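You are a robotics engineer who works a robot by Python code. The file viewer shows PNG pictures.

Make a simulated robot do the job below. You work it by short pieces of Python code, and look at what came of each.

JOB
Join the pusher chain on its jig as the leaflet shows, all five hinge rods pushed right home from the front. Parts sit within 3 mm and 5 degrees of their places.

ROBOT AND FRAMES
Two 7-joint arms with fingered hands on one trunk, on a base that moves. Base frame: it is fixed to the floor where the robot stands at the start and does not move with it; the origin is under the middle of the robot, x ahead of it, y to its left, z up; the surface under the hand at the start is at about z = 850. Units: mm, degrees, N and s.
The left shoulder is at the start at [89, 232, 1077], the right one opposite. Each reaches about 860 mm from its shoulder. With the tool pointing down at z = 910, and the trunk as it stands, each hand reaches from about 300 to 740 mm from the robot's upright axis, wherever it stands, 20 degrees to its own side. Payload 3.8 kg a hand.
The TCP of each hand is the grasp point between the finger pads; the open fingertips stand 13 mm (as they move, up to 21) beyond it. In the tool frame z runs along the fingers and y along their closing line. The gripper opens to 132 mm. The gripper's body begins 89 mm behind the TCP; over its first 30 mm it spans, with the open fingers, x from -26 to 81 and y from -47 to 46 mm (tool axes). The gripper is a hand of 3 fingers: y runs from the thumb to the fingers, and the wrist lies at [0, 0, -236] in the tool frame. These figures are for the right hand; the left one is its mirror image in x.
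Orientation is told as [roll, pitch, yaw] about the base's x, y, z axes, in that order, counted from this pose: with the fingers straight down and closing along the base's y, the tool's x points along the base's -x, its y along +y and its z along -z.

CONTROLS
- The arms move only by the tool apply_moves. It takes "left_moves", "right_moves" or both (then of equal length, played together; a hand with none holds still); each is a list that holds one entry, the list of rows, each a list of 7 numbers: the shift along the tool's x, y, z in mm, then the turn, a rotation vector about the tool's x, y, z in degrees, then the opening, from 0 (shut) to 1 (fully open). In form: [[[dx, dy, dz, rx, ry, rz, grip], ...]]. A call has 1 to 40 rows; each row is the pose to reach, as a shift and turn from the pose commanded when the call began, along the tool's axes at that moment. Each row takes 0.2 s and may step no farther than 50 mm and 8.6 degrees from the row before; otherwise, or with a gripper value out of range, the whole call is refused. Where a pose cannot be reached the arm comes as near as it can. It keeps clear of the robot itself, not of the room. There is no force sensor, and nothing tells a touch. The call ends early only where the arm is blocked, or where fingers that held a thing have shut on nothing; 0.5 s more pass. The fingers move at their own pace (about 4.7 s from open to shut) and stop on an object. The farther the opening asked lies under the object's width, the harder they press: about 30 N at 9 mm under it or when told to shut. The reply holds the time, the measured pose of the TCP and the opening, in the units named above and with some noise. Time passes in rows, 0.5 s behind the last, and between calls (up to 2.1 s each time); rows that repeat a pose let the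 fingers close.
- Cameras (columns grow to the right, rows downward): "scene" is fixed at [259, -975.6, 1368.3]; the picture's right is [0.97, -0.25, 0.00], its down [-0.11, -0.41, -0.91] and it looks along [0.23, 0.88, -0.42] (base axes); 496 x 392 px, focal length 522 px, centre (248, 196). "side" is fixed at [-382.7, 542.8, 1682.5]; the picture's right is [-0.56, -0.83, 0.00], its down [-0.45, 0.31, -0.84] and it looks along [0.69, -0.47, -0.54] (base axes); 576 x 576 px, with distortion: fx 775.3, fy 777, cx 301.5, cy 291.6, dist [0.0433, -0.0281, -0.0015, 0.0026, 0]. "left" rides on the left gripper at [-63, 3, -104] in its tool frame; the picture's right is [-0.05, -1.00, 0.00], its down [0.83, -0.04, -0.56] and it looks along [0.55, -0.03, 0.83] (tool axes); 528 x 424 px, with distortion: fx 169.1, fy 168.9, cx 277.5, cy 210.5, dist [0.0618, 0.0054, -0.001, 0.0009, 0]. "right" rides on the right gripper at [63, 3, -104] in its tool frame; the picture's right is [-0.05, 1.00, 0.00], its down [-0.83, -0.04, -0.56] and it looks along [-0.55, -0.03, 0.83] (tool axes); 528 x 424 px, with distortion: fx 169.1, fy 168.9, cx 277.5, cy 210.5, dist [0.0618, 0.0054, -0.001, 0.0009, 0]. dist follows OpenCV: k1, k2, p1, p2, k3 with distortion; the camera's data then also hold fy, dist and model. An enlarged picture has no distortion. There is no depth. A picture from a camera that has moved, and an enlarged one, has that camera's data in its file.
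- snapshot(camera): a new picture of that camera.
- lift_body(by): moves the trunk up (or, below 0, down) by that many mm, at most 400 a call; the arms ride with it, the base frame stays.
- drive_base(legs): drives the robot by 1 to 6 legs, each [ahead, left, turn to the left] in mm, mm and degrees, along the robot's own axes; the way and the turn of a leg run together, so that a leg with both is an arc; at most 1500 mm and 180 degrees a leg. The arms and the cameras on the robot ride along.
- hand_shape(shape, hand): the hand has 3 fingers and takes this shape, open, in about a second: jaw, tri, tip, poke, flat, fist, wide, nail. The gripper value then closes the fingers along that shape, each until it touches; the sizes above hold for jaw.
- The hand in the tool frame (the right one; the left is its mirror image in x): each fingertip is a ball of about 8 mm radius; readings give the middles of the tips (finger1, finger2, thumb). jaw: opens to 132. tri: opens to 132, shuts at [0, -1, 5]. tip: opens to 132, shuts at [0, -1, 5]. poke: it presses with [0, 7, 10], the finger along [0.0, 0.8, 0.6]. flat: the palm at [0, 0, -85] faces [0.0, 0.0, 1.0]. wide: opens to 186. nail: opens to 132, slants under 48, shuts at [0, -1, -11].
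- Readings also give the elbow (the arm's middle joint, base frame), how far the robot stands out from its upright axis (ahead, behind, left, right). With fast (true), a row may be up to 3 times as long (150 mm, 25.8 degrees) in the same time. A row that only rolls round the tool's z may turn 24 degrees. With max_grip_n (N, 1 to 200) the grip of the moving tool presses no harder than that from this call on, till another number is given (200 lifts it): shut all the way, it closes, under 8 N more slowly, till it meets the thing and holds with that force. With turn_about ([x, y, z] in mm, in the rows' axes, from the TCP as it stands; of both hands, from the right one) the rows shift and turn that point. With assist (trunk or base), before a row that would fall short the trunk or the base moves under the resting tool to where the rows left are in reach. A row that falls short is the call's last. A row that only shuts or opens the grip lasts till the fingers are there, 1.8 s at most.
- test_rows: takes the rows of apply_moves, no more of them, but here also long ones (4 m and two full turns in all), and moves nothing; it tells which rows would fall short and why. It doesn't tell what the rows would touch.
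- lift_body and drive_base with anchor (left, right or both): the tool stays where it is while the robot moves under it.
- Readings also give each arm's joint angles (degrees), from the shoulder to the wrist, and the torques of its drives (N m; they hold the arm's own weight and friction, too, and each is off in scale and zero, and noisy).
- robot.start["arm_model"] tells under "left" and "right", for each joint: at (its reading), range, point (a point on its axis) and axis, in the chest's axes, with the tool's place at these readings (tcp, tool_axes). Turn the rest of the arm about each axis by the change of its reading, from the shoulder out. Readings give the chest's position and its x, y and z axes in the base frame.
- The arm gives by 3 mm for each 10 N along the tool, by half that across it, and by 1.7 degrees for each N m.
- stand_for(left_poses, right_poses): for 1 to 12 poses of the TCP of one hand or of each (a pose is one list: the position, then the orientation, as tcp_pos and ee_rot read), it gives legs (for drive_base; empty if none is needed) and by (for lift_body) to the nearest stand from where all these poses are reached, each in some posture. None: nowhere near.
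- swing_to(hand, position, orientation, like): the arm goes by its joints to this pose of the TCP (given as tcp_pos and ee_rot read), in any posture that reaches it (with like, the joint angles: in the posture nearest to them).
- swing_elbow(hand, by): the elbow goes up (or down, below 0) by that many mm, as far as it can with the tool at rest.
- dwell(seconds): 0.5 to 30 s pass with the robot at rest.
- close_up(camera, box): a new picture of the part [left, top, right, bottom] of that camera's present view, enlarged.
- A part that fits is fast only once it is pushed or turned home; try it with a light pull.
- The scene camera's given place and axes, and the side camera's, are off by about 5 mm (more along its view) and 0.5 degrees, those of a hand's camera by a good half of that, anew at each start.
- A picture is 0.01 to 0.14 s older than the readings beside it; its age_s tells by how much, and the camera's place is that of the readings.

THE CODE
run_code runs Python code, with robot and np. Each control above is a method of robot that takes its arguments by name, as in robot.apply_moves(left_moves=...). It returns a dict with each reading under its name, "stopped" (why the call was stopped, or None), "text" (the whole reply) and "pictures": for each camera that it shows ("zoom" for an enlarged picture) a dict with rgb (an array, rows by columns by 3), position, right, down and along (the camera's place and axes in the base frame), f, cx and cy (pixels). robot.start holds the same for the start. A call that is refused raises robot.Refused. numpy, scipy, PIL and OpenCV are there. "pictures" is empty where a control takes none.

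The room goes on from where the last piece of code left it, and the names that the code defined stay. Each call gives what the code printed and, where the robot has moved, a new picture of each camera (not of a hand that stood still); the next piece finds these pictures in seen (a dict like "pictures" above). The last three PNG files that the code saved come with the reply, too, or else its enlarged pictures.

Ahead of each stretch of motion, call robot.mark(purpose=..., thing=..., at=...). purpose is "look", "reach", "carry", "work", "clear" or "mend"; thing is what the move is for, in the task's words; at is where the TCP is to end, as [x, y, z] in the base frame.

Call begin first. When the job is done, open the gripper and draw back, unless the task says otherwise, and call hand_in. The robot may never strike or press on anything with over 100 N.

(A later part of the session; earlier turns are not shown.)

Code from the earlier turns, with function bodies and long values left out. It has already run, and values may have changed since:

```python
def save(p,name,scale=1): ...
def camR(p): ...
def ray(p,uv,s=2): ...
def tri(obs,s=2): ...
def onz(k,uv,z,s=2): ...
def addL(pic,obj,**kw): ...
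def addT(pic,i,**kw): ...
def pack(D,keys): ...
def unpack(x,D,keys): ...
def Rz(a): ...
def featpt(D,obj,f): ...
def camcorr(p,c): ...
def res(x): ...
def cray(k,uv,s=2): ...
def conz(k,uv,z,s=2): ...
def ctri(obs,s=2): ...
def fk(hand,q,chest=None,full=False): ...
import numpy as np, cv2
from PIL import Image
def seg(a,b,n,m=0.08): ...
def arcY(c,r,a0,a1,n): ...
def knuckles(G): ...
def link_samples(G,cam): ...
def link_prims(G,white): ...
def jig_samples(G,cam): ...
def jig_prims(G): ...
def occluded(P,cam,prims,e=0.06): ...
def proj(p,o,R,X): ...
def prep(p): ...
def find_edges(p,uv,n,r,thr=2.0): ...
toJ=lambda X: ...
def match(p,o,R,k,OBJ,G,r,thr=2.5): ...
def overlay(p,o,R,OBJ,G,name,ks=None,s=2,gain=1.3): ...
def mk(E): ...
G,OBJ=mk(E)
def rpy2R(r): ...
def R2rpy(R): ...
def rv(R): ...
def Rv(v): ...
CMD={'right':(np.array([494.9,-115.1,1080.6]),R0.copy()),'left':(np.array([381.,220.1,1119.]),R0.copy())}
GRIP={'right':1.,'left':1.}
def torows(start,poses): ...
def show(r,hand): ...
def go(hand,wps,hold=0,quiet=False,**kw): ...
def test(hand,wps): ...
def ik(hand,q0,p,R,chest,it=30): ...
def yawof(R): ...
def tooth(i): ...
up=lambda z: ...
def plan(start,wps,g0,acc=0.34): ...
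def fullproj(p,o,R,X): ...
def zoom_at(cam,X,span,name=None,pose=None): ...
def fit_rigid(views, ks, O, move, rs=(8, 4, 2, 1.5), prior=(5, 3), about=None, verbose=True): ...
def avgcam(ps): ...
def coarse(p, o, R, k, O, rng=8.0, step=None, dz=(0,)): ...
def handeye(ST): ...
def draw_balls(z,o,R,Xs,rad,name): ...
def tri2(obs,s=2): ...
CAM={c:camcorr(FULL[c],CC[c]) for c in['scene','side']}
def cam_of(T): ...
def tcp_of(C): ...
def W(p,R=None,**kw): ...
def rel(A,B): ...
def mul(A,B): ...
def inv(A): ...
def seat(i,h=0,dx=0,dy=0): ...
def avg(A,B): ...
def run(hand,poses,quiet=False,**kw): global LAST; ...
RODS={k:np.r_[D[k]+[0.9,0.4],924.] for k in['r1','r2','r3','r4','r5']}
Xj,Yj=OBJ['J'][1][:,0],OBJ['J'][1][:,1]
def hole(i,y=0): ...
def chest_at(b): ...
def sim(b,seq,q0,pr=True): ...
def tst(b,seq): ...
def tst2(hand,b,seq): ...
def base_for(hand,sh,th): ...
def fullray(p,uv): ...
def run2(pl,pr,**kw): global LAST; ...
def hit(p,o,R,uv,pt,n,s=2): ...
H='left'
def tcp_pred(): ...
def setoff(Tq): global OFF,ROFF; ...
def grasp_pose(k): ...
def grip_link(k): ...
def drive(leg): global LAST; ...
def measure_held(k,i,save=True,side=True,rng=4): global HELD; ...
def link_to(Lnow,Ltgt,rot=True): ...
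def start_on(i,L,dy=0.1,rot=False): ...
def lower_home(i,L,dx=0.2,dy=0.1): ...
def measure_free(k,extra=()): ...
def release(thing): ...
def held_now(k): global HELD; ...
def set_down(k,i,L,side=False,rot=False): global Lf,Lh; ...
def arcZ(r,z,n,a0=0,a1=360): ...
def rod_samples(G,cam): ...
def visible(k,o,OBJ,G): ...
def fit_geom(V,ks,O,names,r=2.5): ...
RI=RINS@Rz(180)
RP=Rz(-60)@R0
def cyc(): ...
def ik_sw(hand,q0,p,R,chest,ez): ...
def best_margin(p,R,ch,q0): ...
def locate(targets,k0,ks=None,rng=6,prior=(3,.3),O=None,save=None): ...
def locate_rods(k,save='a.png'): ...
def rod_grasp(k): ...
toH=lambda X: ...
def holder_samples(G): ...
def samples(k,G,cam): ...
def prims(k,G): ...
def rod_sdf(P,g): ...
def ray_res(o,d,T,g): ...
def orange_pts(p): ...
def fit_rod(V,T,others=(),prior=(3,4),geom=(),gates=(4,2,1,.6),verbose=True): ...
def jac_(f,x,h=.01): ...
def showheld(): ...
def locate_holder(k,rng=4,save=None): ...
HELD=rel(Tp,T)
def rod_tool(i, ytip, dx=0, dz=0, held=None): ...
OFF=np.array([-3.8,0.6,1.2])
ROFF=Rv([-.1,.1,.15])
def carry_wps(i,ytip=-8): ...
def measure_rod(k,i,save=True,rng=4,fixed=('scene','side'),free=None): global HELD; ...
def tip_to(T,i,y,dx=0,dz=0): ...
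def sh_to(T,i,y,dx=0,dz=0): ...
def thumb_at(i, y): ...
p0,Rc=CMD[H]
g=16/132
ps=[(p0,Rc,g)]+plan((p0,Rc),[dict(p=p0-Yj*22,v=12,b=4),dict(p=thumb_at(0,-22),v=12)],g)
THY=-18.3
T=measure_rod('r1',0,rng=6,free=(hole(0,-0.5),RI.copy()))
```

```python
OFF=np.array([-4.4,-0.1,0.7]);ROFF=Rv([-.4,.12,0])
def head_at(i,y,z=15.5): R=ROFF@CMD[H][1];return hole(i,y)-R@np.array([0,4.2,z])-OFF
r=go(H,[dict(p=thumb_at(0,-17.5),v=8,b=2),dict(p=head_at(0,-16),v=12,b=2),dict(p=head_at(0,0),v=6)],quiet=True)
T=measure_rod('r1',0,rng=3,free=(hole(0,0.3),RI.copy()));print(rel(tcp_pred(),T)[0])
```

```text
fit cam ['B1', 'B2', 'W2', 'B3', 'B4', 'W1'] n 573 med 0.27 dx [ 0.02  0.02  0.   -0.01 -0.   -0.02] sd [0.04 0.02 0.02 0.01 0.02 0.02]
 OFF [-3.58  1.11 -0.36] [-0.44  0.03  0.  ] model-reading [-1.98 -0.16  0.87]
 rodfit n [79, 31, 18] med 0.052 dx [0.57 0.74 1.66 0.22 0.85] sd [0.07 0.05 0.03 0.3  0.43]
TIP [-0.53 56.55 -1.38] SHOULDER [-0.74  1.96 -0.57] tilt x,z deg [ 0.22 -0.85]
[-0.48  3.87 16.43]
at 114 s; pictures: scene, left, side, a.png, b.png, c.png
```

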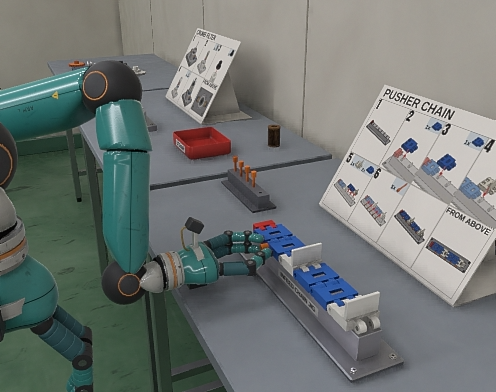

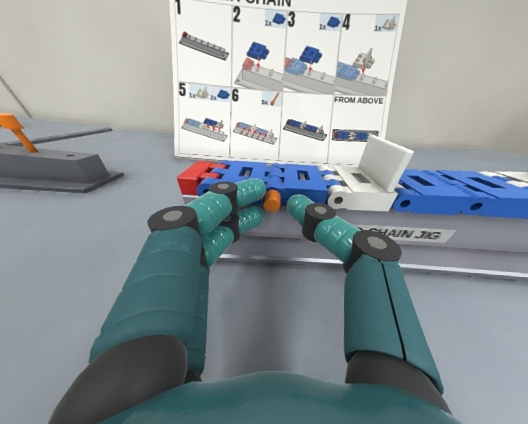

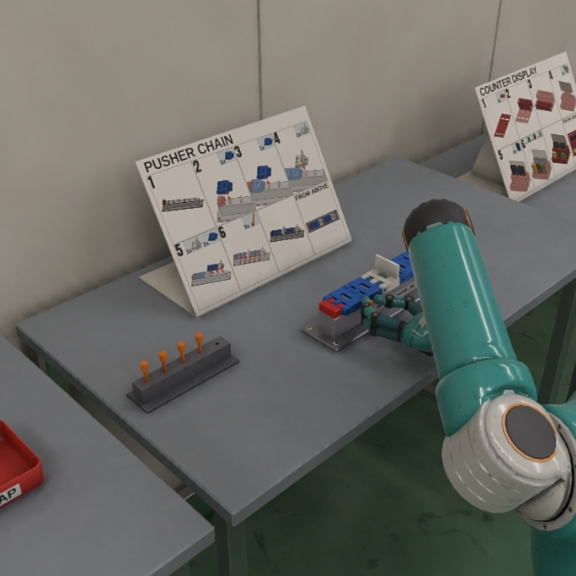

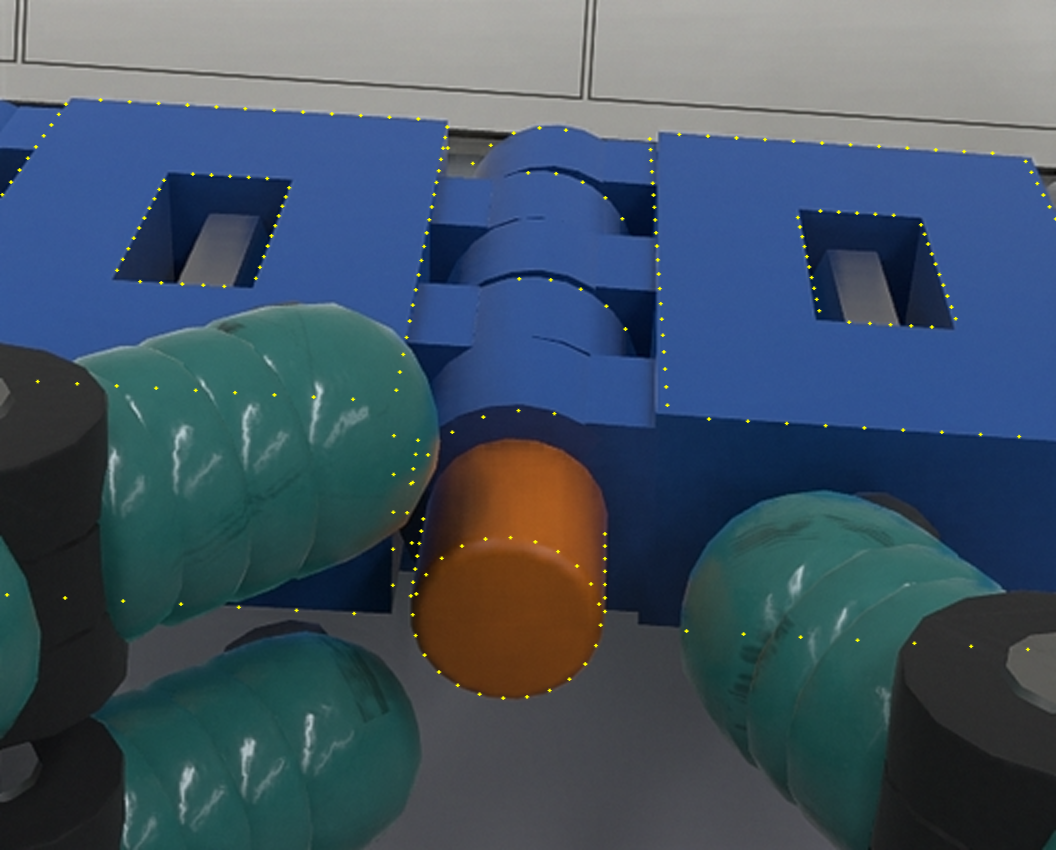

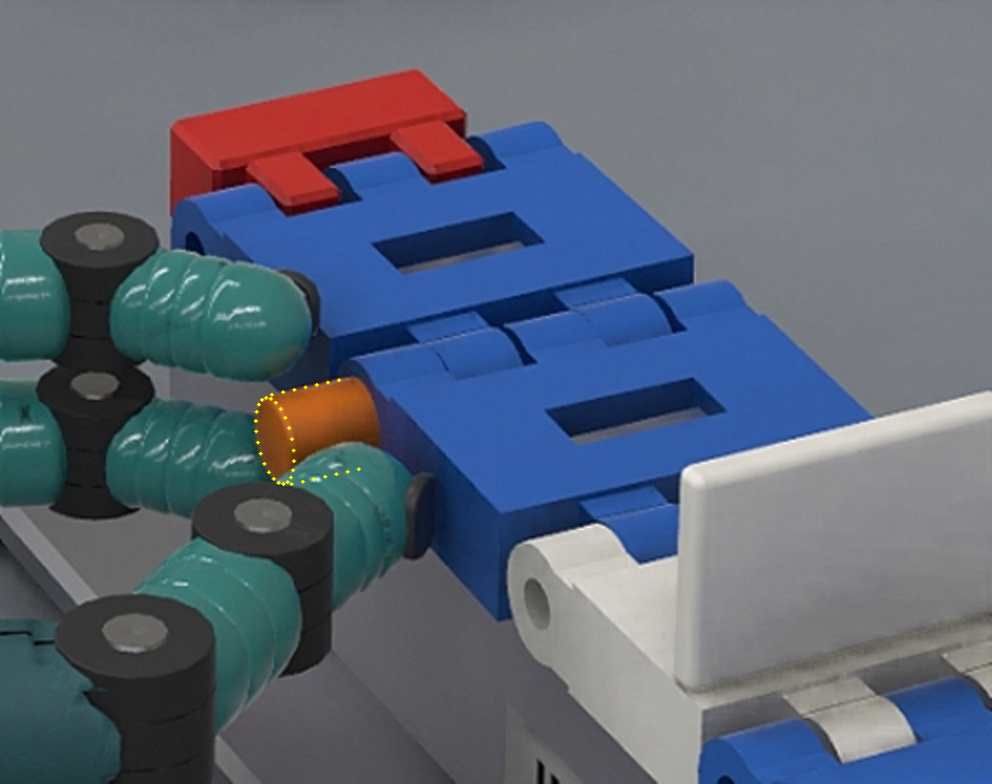

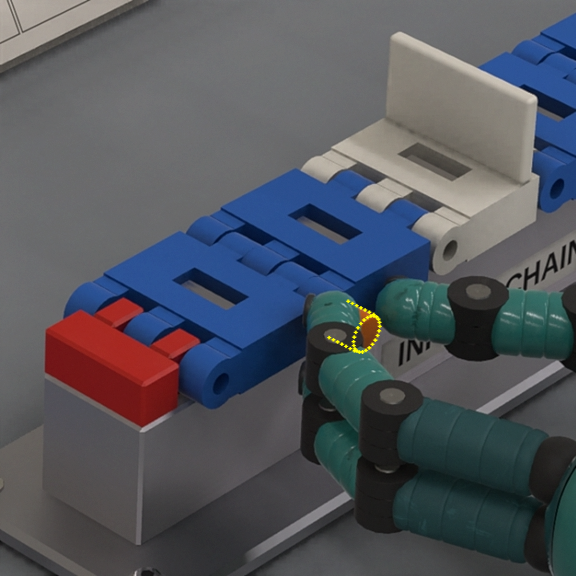

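```python
Tb=T;p0,Rc=CMD[H];g=1.5/132
zb0=zoom_at('scene',hole(0,-5),80)
ps=[(p0,Rc,g)]*2+[(p0-Yj*d,Rc,g) for d in(1.2,2.5)]
r=run(H,ps,max_grip_n=4)
T=measure_rod('r1',0,rng=3,free=Tb);print(rel(tcp_pred(),T)[0])
zb1=zoom_at('scene',hole(0,-5),80);Image.fromarray(np.vstack([zb0['rgb'],zb1['rgb']]).astype(np.uint8)).save('c.png')
```

```text
t 115.7 stopped None
 cmd [ 481.54 -222.4   908.04] [ 17.44 -89.73  -6.98]
  tcp_pos [480.9, -220.6, 907.5]
  ee_rot [-21.0, -89.4, 31.6]
  opening 3.5
  fingertips [[-11.5, 10.3, 5.1], [12.5, 7.0, 4.8], [-0.2, -10.2, 4.6]]
  joint angles [143.0, 14.7, -137.6, 107.4, -136.8, 100.7, 69.0]
  joint torques [14.59, 3.64, 2.56, -1.83, -0.26, 1.04, -0.1]
  elbow [259.7, -133.9, 1179.8]
  chest [-89.0, -210.6, 1064.1] base [-132.2, -204.0, -8.7]
 fit cam ['B1', 'B2', 'W2', 'B3', 'B4', 'W1'] n 588 med 0.29 dx [ 0.02  0.03 -0.01 -0.01 -0.01 -0.03] sd [0.04 0.02 0.02 0.01 0.02 0.02]
 OFF [-3.27  1.39  0.33] [-0.41  0.08 -0.01] model-reading [-2.64 -0.41  0.87]
 rodfit n [71, 28, 2] med 0.087 dx [-0.78  0.76 -1.43 -3.   -1.94] sd [0.07 0.09 0.06 0.47 0.5 ]
TIP [-4.15 55.07  1.27] SHOULDER [-1.51  0.54  0.23] tilt x,z deg [-2.77  1.09]
[-0.61  4.41 17.17]
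at 116 s; pictures: scene, left, side, a.png, b.png, c.png
```

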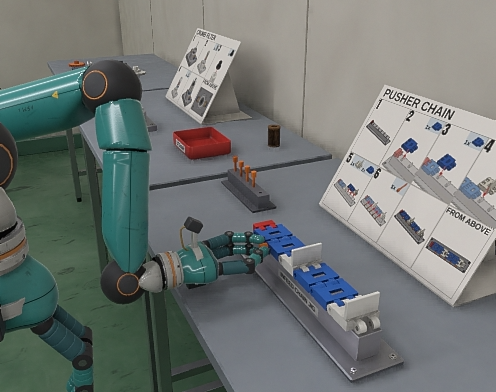

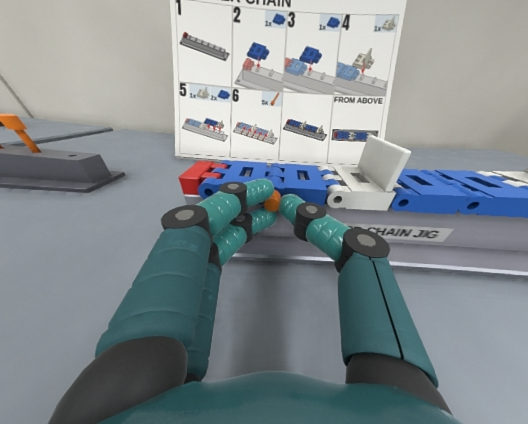

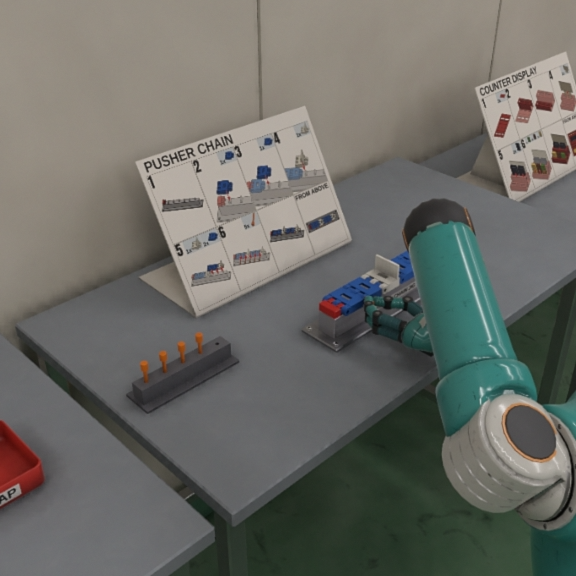

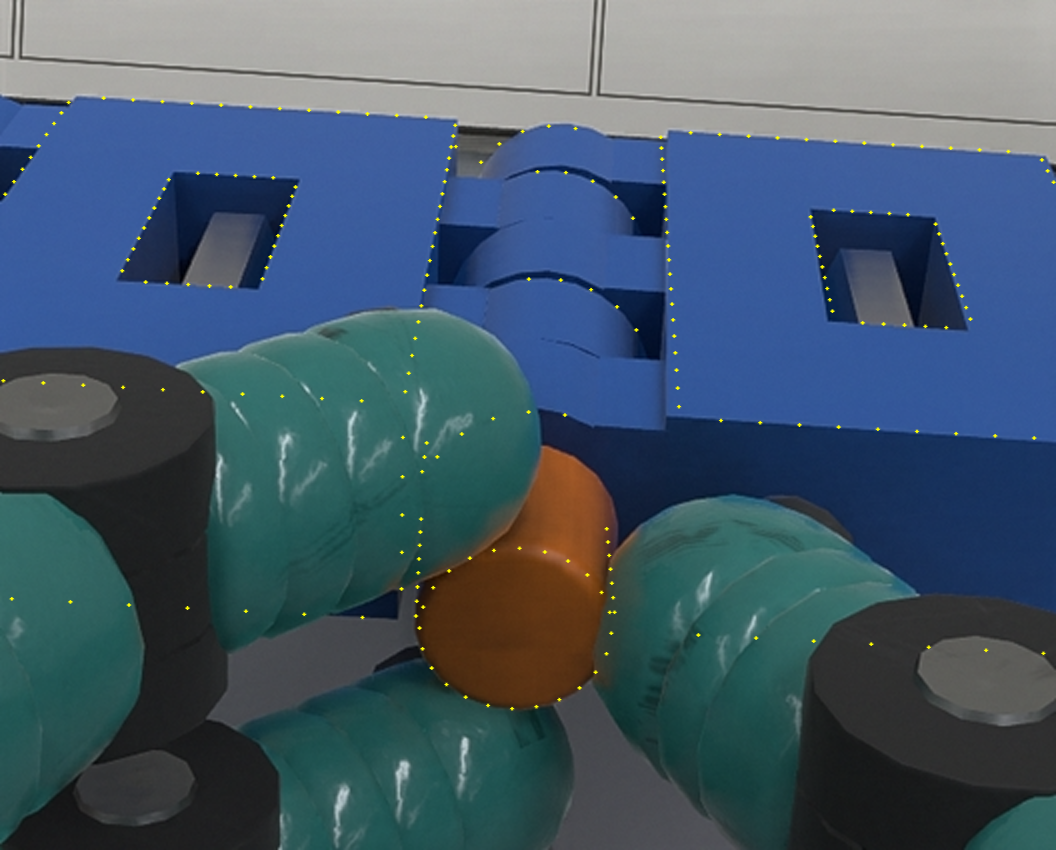

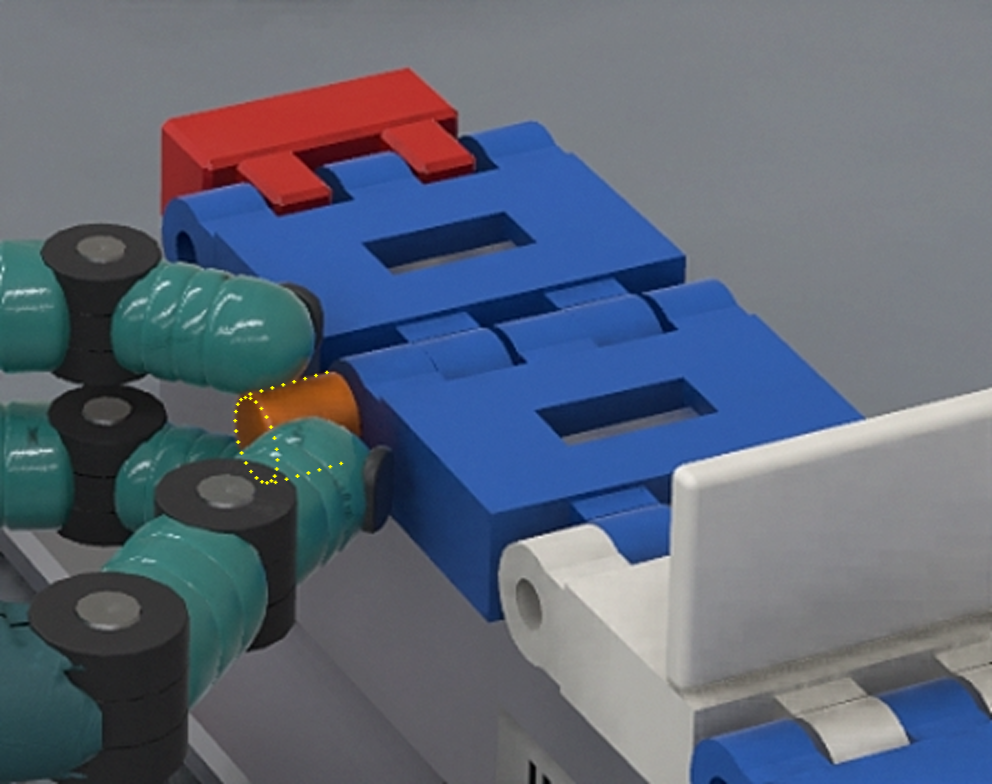

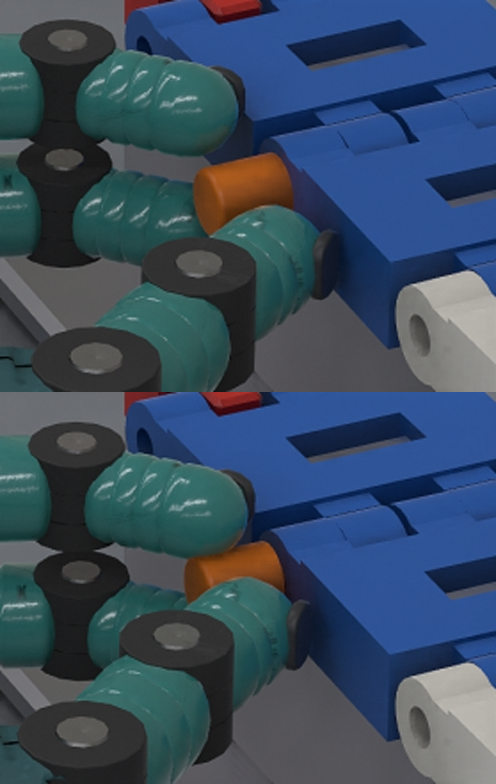

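```python
p0,Rc=CMD[H]
r=run(H,[(p0-Yj*d,Rc,g) for d in(1.5,3)])
T=measure_rod('r1',0,rng=3,free=(hole(0,-1),RI.copy()));print(rel(tcp_pred(),T)[0])
zb2=zoom_at('scene',hole(0,-5),80);Image.fromarray(np.vstack([zb1['rgb'],zb2['rgb']]).astype(np.uint8)).save('c.png')
```

```text
t 116.4 stopped None
 cmd [ 478.58 -222.92  908.04] [ 17.44 -89.73  -6.98]
  tcp_pos [477.6, -221.2, 907.7]
  ee_rot [-23.0, -89.4, 33.6]
  opening 3.2
  fingertips [[-11.5, 10.3, 5.1], [12.5, 7.0, 4.8], [-0.2, -10.2, 4.6]]
  joint angles [143.1, 14.4, -137.3, 107.8, -136.5, 101.3, 69.2]
  joint torques [13.96, 3.43, 2.41, -1.93, -0.25, 1.02, -0.1]
  elbow [259.7, -134.0, 1179.6]
  chest [-89.0, -210.7, 1064.1] base [-132.2, -204.0, -8.7]
 fit cam ['B1', 'B2', 'W2', 'B3', 'B4', 'W1'] n 611 med 0.39 dx [ 0.   -0.    0.01  0.   -0.01  0.  ] sd [0.04 0.02 0.02 0.01 0.02 0.03]
 OFF [-4.    0.61  0.51] [-0.33  0.01  0.07] model-reading [-3.02 -1.11  0.85]
 rodfit n [68, 32, 9] med 0.076 dx [-0.33  0.52 -2.7  -1.11  0.91] sd [0.05 0.07 0.05 0.38 0.34]
TIP [-1.58 50.88 -0.54] SHOULDER [-0.52 -3.7   0.33] tilt x,z deg [-1.11 -0.91]
[-0.49  4.06 16.79]
at 116 s; pictures: scene, left, side, a.png, b.png, c.png
```

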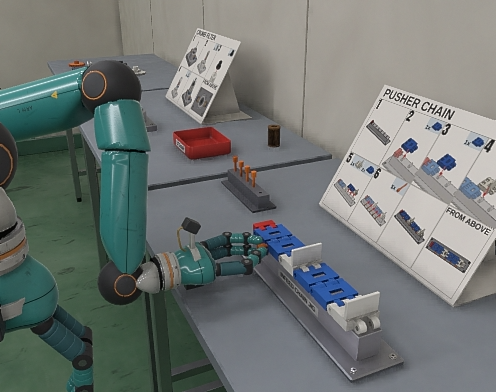

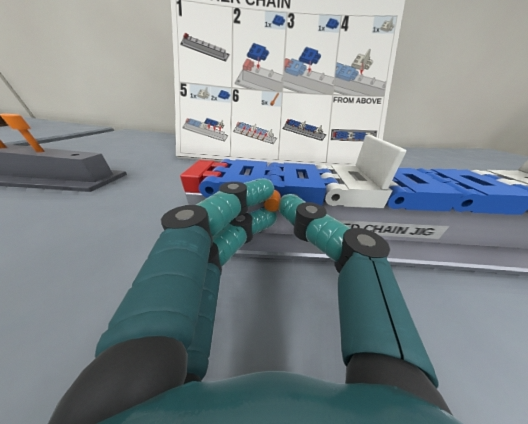

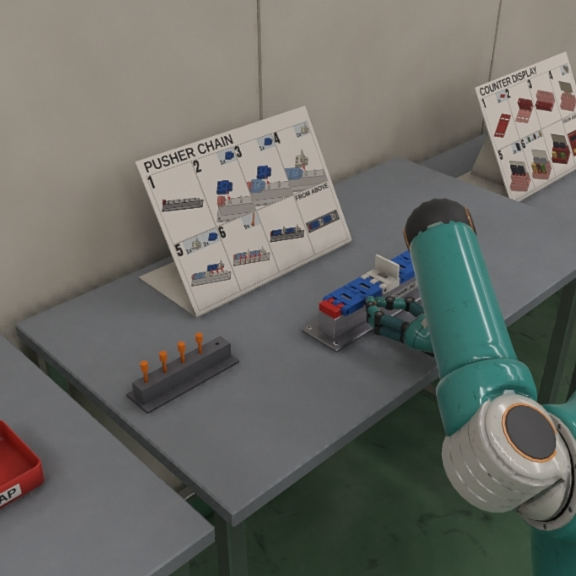

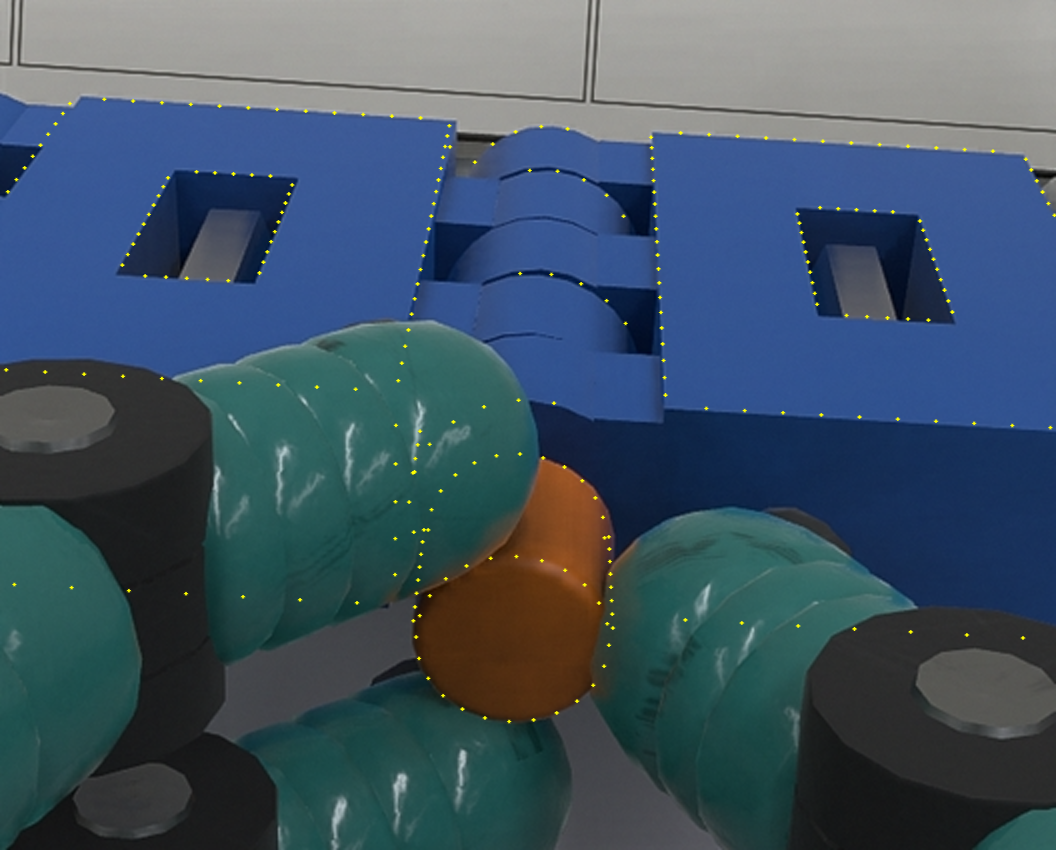

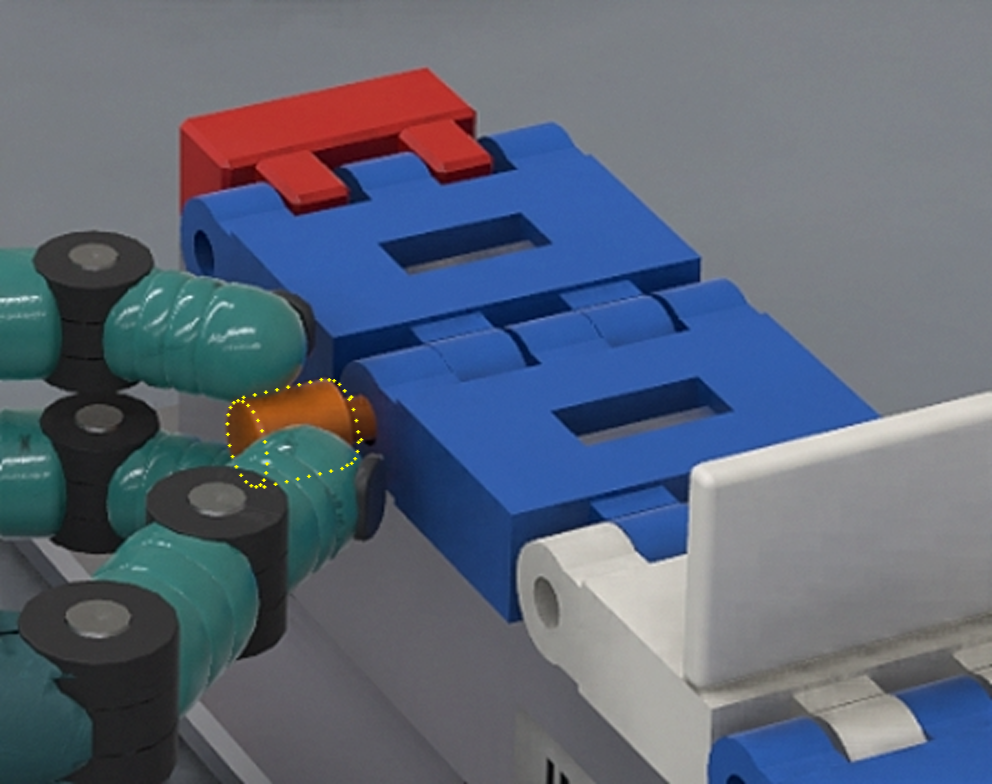

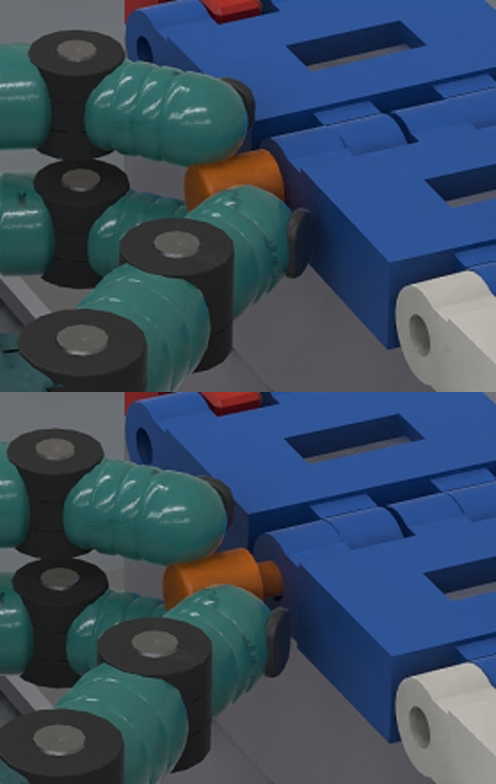

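```python
r=go(H,[dict(p=sh_to(T,0,1.4,-.3,0),v=2.5)],quiet=True)
T=measure_rod('r1',0,save=False,rng=3,free=(hole(0,1),RI.copy()));print(rel(tcp_pred(),T)[0])
p0,Rc=CMD[H]
r=run(H,[(p0,Rc,17/132)],quiet=True)
T=measure_rod('r1',0,rng=3,free=(hole(0,.5),RI.copy()));print(rel(tcp_pred(),T)[0],r['left_opening'])
zb2=zoom_at('scene',hole(0,-5),80);Image.fromarray(np.vstack([zb0['rgb'],zb2['rgb']]).astype(np.uint8)).save('c.png')
```

```text
fit cam ['B1', 'B2', 'W2', 'B3', 'B4', 'W1'] n 602 med 0.35 dx [-0.06 -0.01  0.04  0.01 -0.    0.03] sd [0.04 0.02 0.02 0.01 0.02 0.02]
 OFF [-4.32 -0.07  0.46] [-0.33  0.13  0.12] model-reading [-1.87 -0.33  0.87]
 rodfit n [71, 14, 5] med 0.104 dx [ 0.33  0.16  1.41 -2.84 -3.56] sd [0.11 0.07 0.1  0.44 0.73]
TIP [-2.86 56.84  3.07] SHOULDER [-0.16  2.41 -0.33] tilt x,z deg [-2.84  3.56]
[-0.26  4.5  18.23]
 fit cam ['B1', 'B2', 'W2', 'B3', 'B4', 'W1'] n 610 med 0.26 dx [-0.06 -0.01  0.04  0.01  0.01  0.04] sd [0.03 0.01 0.02 0.01 0.02 0.02]
 OFF [-4.24 -0.09  0.5 ] [-0.38  0.15  0.04] model-reading [-1.7  -0.35  0.81]
 rodfit n [78, 33, 19] med 0.033 dx [ 0.63 -0.03  0.47 -0.56  1.32] sd [0.05 0.04 0.03 0.25 0.33]
TIP [-0.5  55.55 -1.89] SHOULDER [ 0.03  0.97 -0.63] tilt x,z deg [-0.56 -1.32]
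[ 0.08  4.38 16.72] 16.7
at 119 s; pictures: scene, left, side, a.png, b.png, c.png
```

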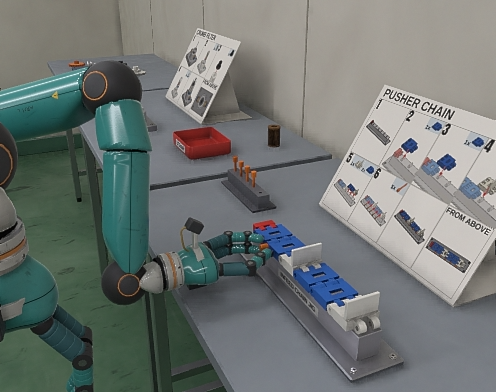

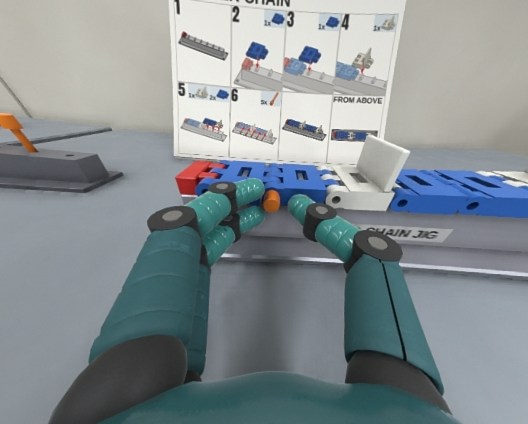

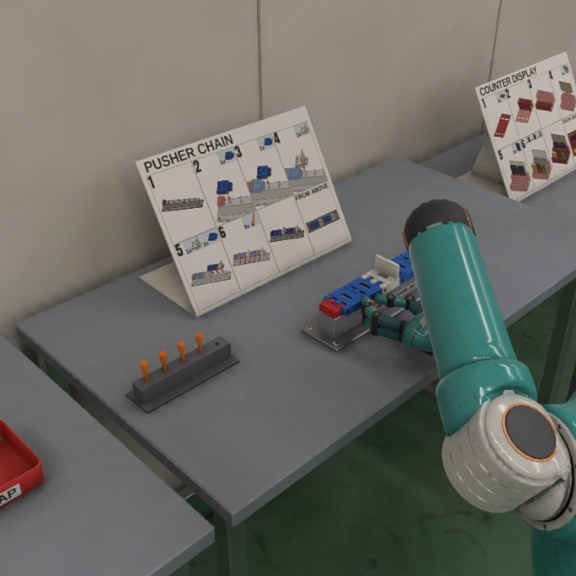

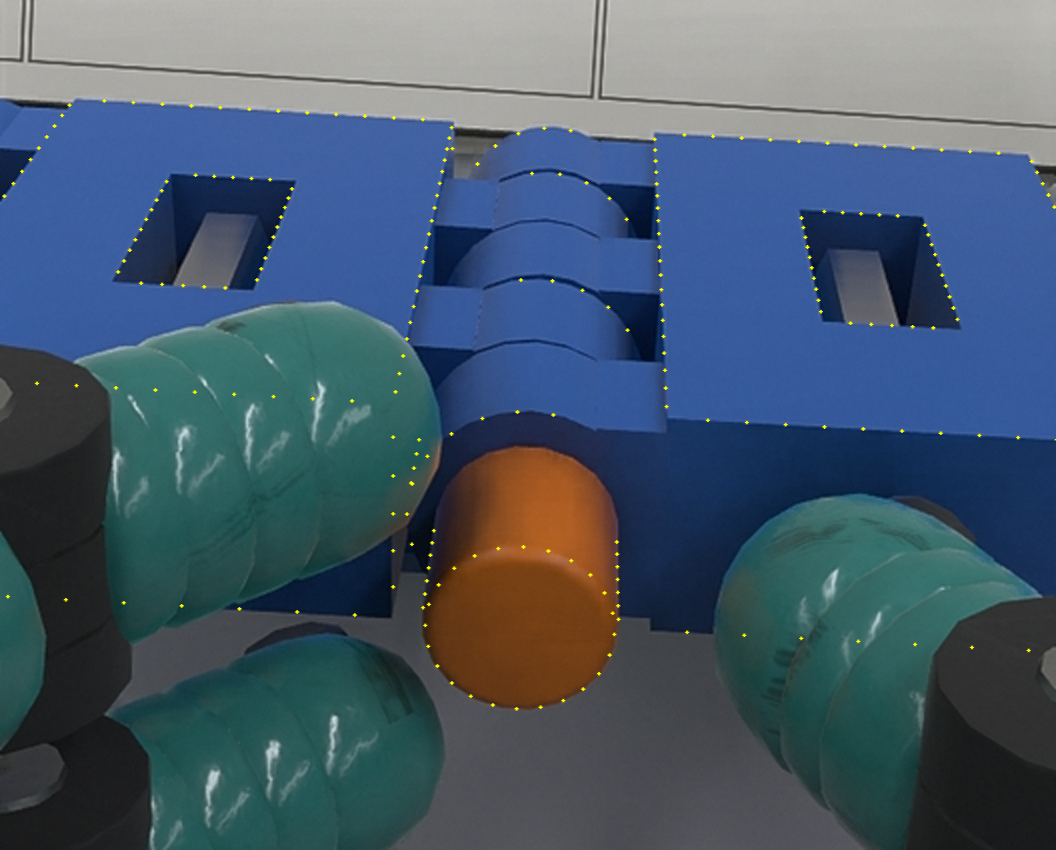

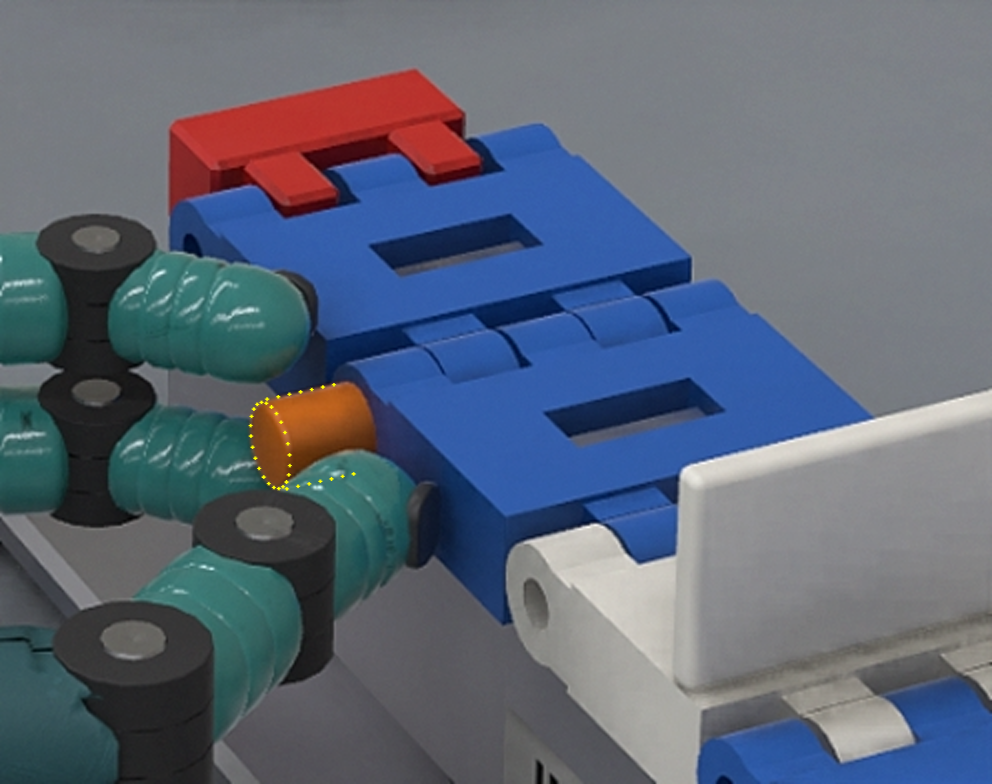

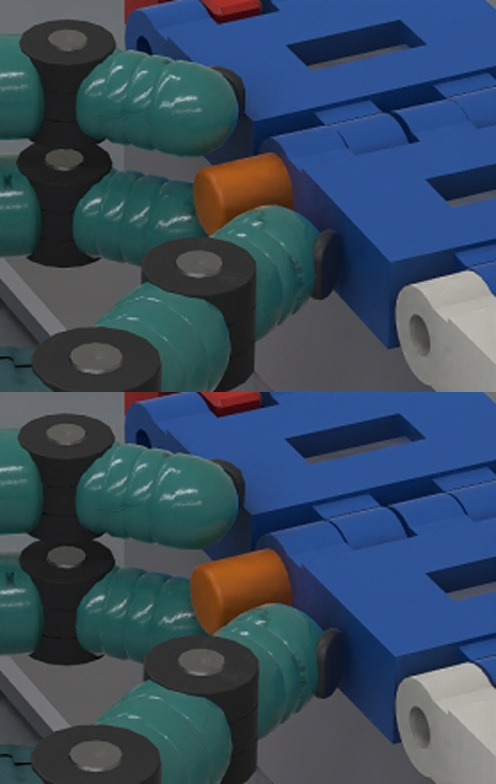

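```python
OBJ['r1']=(T[0],RI.copy())
OFFP=np.array([-4.9,0.3,-0.1]);ROFFP=Rv([0,.15,.08]);OFFI=np.array([-3.8,-0.6,1.1]);ROFFI=Rv([-.4,.1,.02])
RG=np.array([0,4.0,15.3])
def to_rod(k,thing,prev):
    global OFF,ROFF
    p0=CMD[H][0];OFF,ROFF=OFFP.copy(),ROFFP
    gp=rod_grasp(k)
    wp=[dict(p=p0-Yj*32,b=16,v=16),dict(p=p0-Yj*48+up(60)-Xj*30,b=35,g=22/132),W(gp+up(48),RP,b=28),W(gp+up(16),v=12)]
    ps=plan(CMD[H],wp,GRIP[H]);t=robot.test_rows(left_moves=[torows(CMD[H],ps)])['text'];assert t.startswith('every'),t
    robot.mark(purpose='reach',thing=thing,at=gp.tolist())
    return run(H,ps)
def locate_rods(k,save='a.png'):
    ks=[q for q in RODS if q>=k];o,R=cam_of(tcp_pred());c=OBJ[k][0]
    zs=[zoom_at(H,c-up(10),100,pose=(o,R)),zoom_at(H,OBJ['H'][0]-Xj*60+up(45),120,pose=(o,R)),zoom_at(H,OBJ['H'][0]+Xj*(70 if k<'r5' else 30)+up(30),90,pose=(o,R))]
    o=o-coarse(zs[0],o,R,k,OBJ,rng=4)
    o,R=fit_rigid([(q,o,R) for q in zs],['H']+ks,OBJ,'cam',rs=(10,7,5),prior=(3,.01),about=c,verbose=False)
    o,R=fit_rigid([(q,o,R) for q in zs],['H']+ks,OBJ,'cam',rs=(5,3,2),prior=(3,.05),about=c)
    setoff(tcp_of((o,R)));print('rod in tool',rel(tcp_pred(),OBJ[k])[0])
    if save: overlay(zs[0],o,R,OBJ,G,save,s=1)
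r=to_rod('r2','second hinge rod','first hinge rod')
locate_rods('r2')
```

```text
t 123.3 stopped None
 cmd [555.74  89.23 941.97] [  0.13  -0.07 -60.08]
  tcp_pos [553.9, 89.4, 941.2]
  ee_rot [0.2, -0.1, -59.8]
  opening 22.0
  fingertips [[-11.9, 19.1, 5.1], [11.1, 19.4, 5.9], [-0.1, -19.7, 4.1]]
  joint angles [137.0, 67.4, -119.5, 55.5, -56.6, 83.8, -133.3]
  joint torques [14.59, -0.37, 4.26, -3.37, -0.04, -0.17, -0.09]
  elbow [258.4, 149.5, 1191.9]
  chest [-89.0, -210.6, 1064.2] base [-132.3, -204.0, -8.7]
 fit cam ['H', 'r2', 'r3', 'r4', 'r5'] n 479 med 0.39 dx [ 0.6  -0.95  1.77 -0.53 -0.27  0.19] sd [0.02 0.03 0.05 0.03 0.03 0.01]
 OFF [-4.33 -0.22  1.15] [-0.07 -0.12  0.37] model-reading [-2.49 -0.38  1.92]
rod in tool [ 0.83  3.66 32.56]
at 123 s; pictures: scene, left, side, a.png
```

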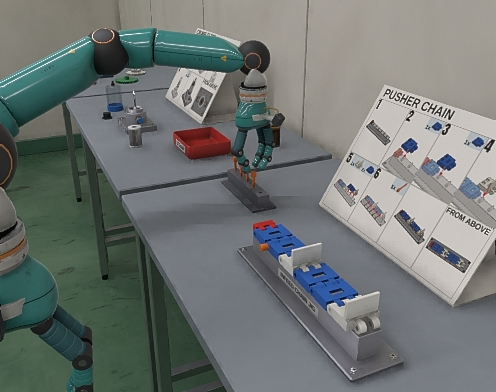

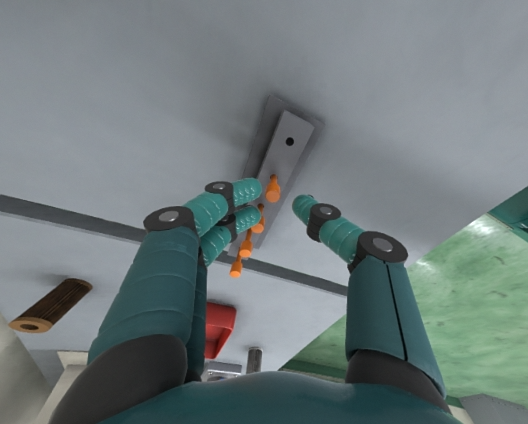

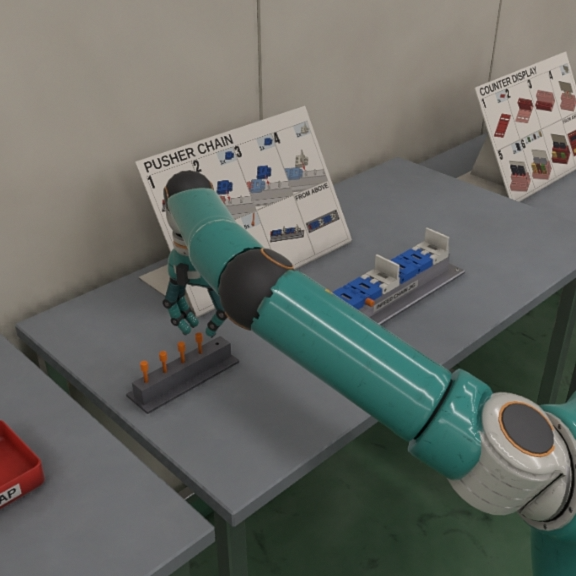

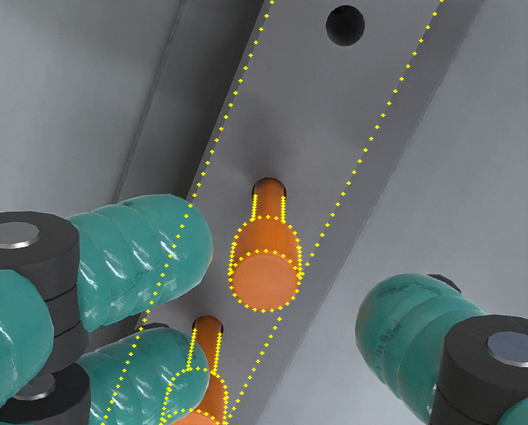

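```python
RG=np.array([0,4.0,15.0])
def take_rod(k):
    gp=rod_grasp(k)
    ps=plan(CMD[H],[W(gp+up(7),RP,v=8,b=4),W(gp,v=5)],GRIP[H]);ps+=[(ps[-1][0],ps[-1][1],1.0/132)]*2
    r=run(H,ps,max_grip_n=4)
def look_held(k,T0=None,side=False):
    global HELD
    o,R=locate_holder(k);Tp=tcp_pred();T=T0 or (mul(Tp,HELD)[0],Tp[1])
    V=[(zoom_at(H,T[0]-up(15),85,pose=(o,R)),o,R),(zoom_at('scene',T[0]-up(15),130),*CAM['scene']),(zoom_at('side',T[0]-up(15),170),*CAM['side'])]
    T=fit_rod(V,T,[OBJ[q] for q in RODS if q>k]);HELD=rel(Tp,T);showheld();O={**OBJ,k:T}
    overlay(*V[0],O,G,'a.png',[k],s=1);overlay(*V[1],O,G,'b.png',[k]);overlay(*V[2],O,G,'c.png',[k],s=1);print('rod',T[0]);return T
take_rod('r2');T=look_held('r2',OBJ['r2'])
```

```text
t 125.9 stopped None
 cmd [555.17  89.75 924.42] [ -0.06   0.12 -60.37]
  tcp_pos [553.2, 90.4, 924.6]
  ee_rot [-0.2, 0.4, -60.2]
  opening 0.0
  fingertips [[-11.8, 6.4, 4.8], [11.9, 7.5, 5.3], [0.4, -10.0, 4.1]]
  joint angles [135.3, 67.5, -119.3, 56.3, -56.8, 82.3, -133.5]
  joint torques [14.84, -0.08, 4.54, -3.23, -0.08, -0.06, -0.08]
  elbow [262.9, 152.6, 1186.8]
  chest [-89.0, -210.6, 1064.2] base [-132.2, -204.0, -8.7]
 fit cam ['H', 'r3', 'r4', 'r5'] n 258 med 0.52 dx [-0.05  0.06 -0.12  0.08 -0.05 -0.07] sd [0.02 0.02 0.06 0.04 0.07 0.02]
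 OFF [-5.42  1.44  0.28] [ 0.04  0.78 -0.35] model-reading [-3.46  0.79  0.1 ]
 rodfit n [53, 62, 46] med 0.122 dx [ 0.64  0.43 -1.69  1.03 -0.28] sd [0.04 0.04 0.11 0.16 0.13]
 held [-1.35  3.95 12.38] tilt [-1.64  0.48] tip [-2.92  4.41 66.96]
rod [553.66  91.97 912.26]
at 126 s; pictures: scene, left, side, a.png, b.png, c.png
```

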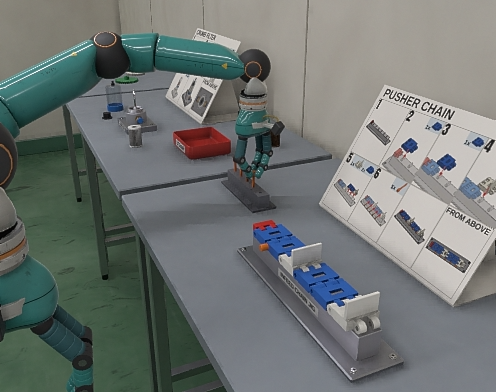

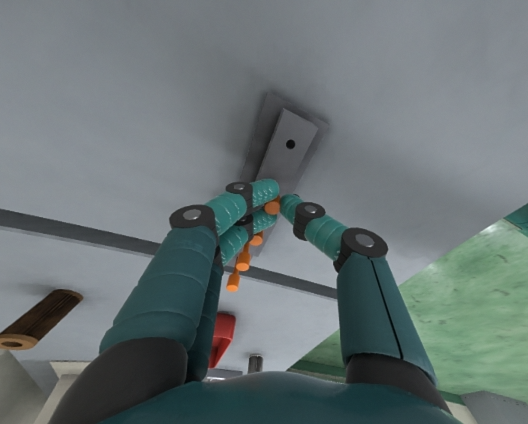

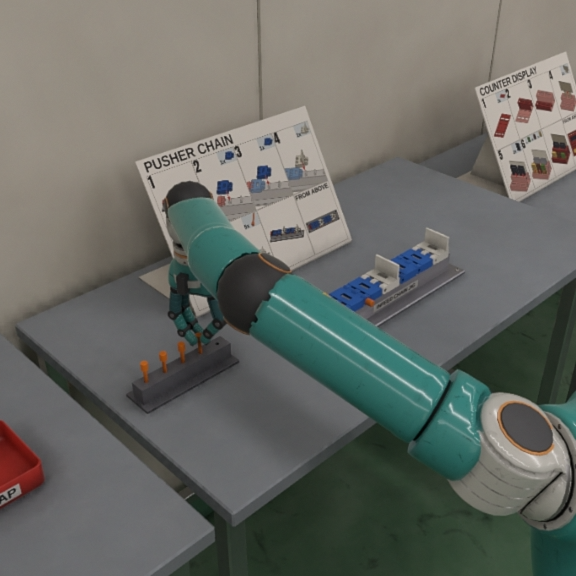

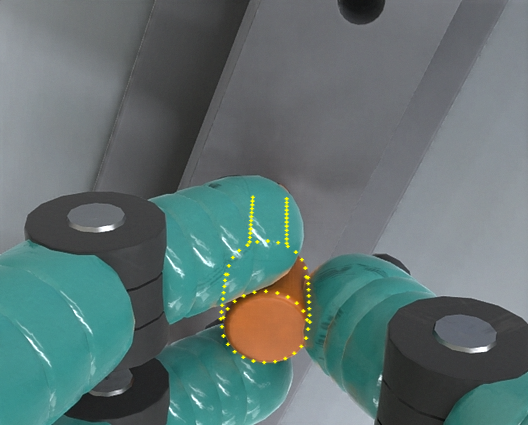

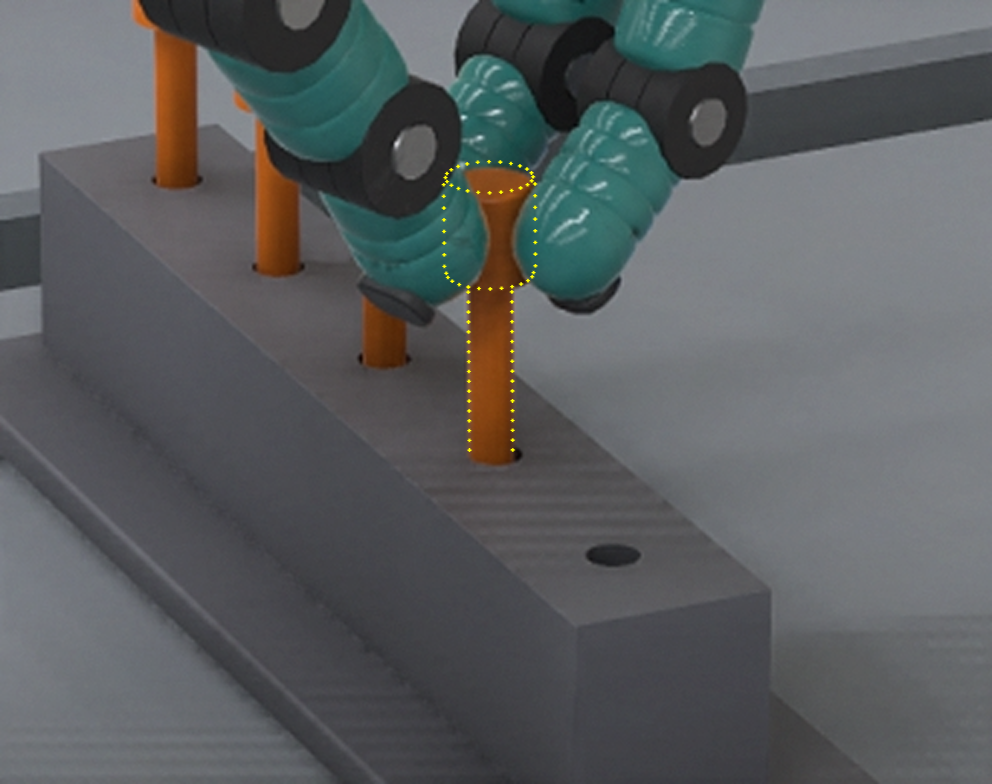

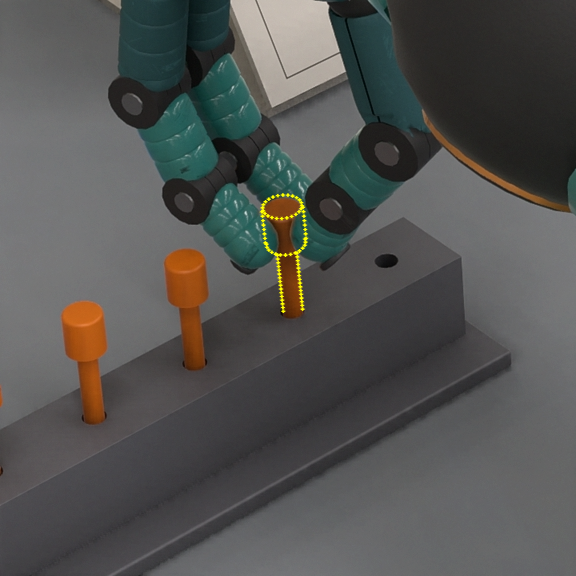

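```python
def look_held(k,save=True):
    # rod pose from the fixed cameras; pose in the hand from the hand camera alone
    global HELD
    Tp=tcp_pred();o,R=cam_of(Tp);T=mul(Tp,(np.array([0,4.3,14.2]),np.eye(3)))
    V=[(zoom_at(H,T[0]-up(15),85,pose=(o,R)),o,R),(zoom_at('scene',T[0]-up(15),130),*CAM['scene']),(zoom_at('side',T[0]-up(15),170),*CAM['side'])]
    oth=[OBJ[q] for q in RODS if q>k]
    Tf=fit_rod(V[1:],T,oth);print('rod',Tf[0],'tip',Tf[0]+Tf[1][:,2]*G['ls'])
    Th=fit_rod(V[:1],(T[0],Tf[1]),oth,prior=([.03,2,2],.05));HELD=rel(Tp,Th);showheld()
    overlay(*V[0],{**OBJ,k:Th},G,'a.png',[k],s=1);overlay(*V[1],{**OBJ,k:Tf},G,'b.png',[k],s=1);overlay(*V[2],{**OBJ,k:Tf},G,'c.png',[k],s=1);return Tf
OFF=np.array([-4.4,0.2,1.]);ROFF=Rv([-.05,.1,.2])
robot.mark(purpose='carry',thing='second hinge rod',at=hole(1,-77).tolist())
r=go(H,[dict(p=CMD[H][0]+up(44),v=8)])
Tf=look_held('r2')
```

```text
t 127.7 stopped None
 cmd [555.17  89.75 968.42] [ -0.06   0.12 -60.37]
  tcp_pos [553.6, 90.0, 967.7]
  ee_rot [-0.2, 0.4, -60.3]
  opening 0.0
  fingertips [[-11.6, 6.0, 5.8], [11.7, 5.9, 6.7], [0.4, -10.0, 4.1]]
  joint angles [138.2, 66.4, -117.9, 51.7, -57.1, 88.4, -135.1]
  joint torques [15.13, -0.58, 4.48, -3.23, -0.04, -0.04, -0.09]
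  elbow [260.7, 142.3, 1199.8]
  chest [-89.0, -210.7, 1064.2] base [-132.3, -204.0, -8.7]
 rodfit n [134, 112] med 0.045 dx [-0.   -0.25 -0.12  1.55 -0.85] sd [0.03 0.02 0.05 0.04 0.05]
rod [554.23  91.97 955.33] tip [553.14  90.55 900.76]
 rodfit n [87] med 0.168 dx [-0.01 -0.57 -0.18  0.58 -0.01] sd [0.03 0.05 0.09 0.07 0.04]
 held [-0.    3.74 14.  ] tilt [-0.86 -2.13] tip [-0.82  1.71 68.56]
at 128 s; pictures: scene, left, side, a.png, b.png, c.png
```

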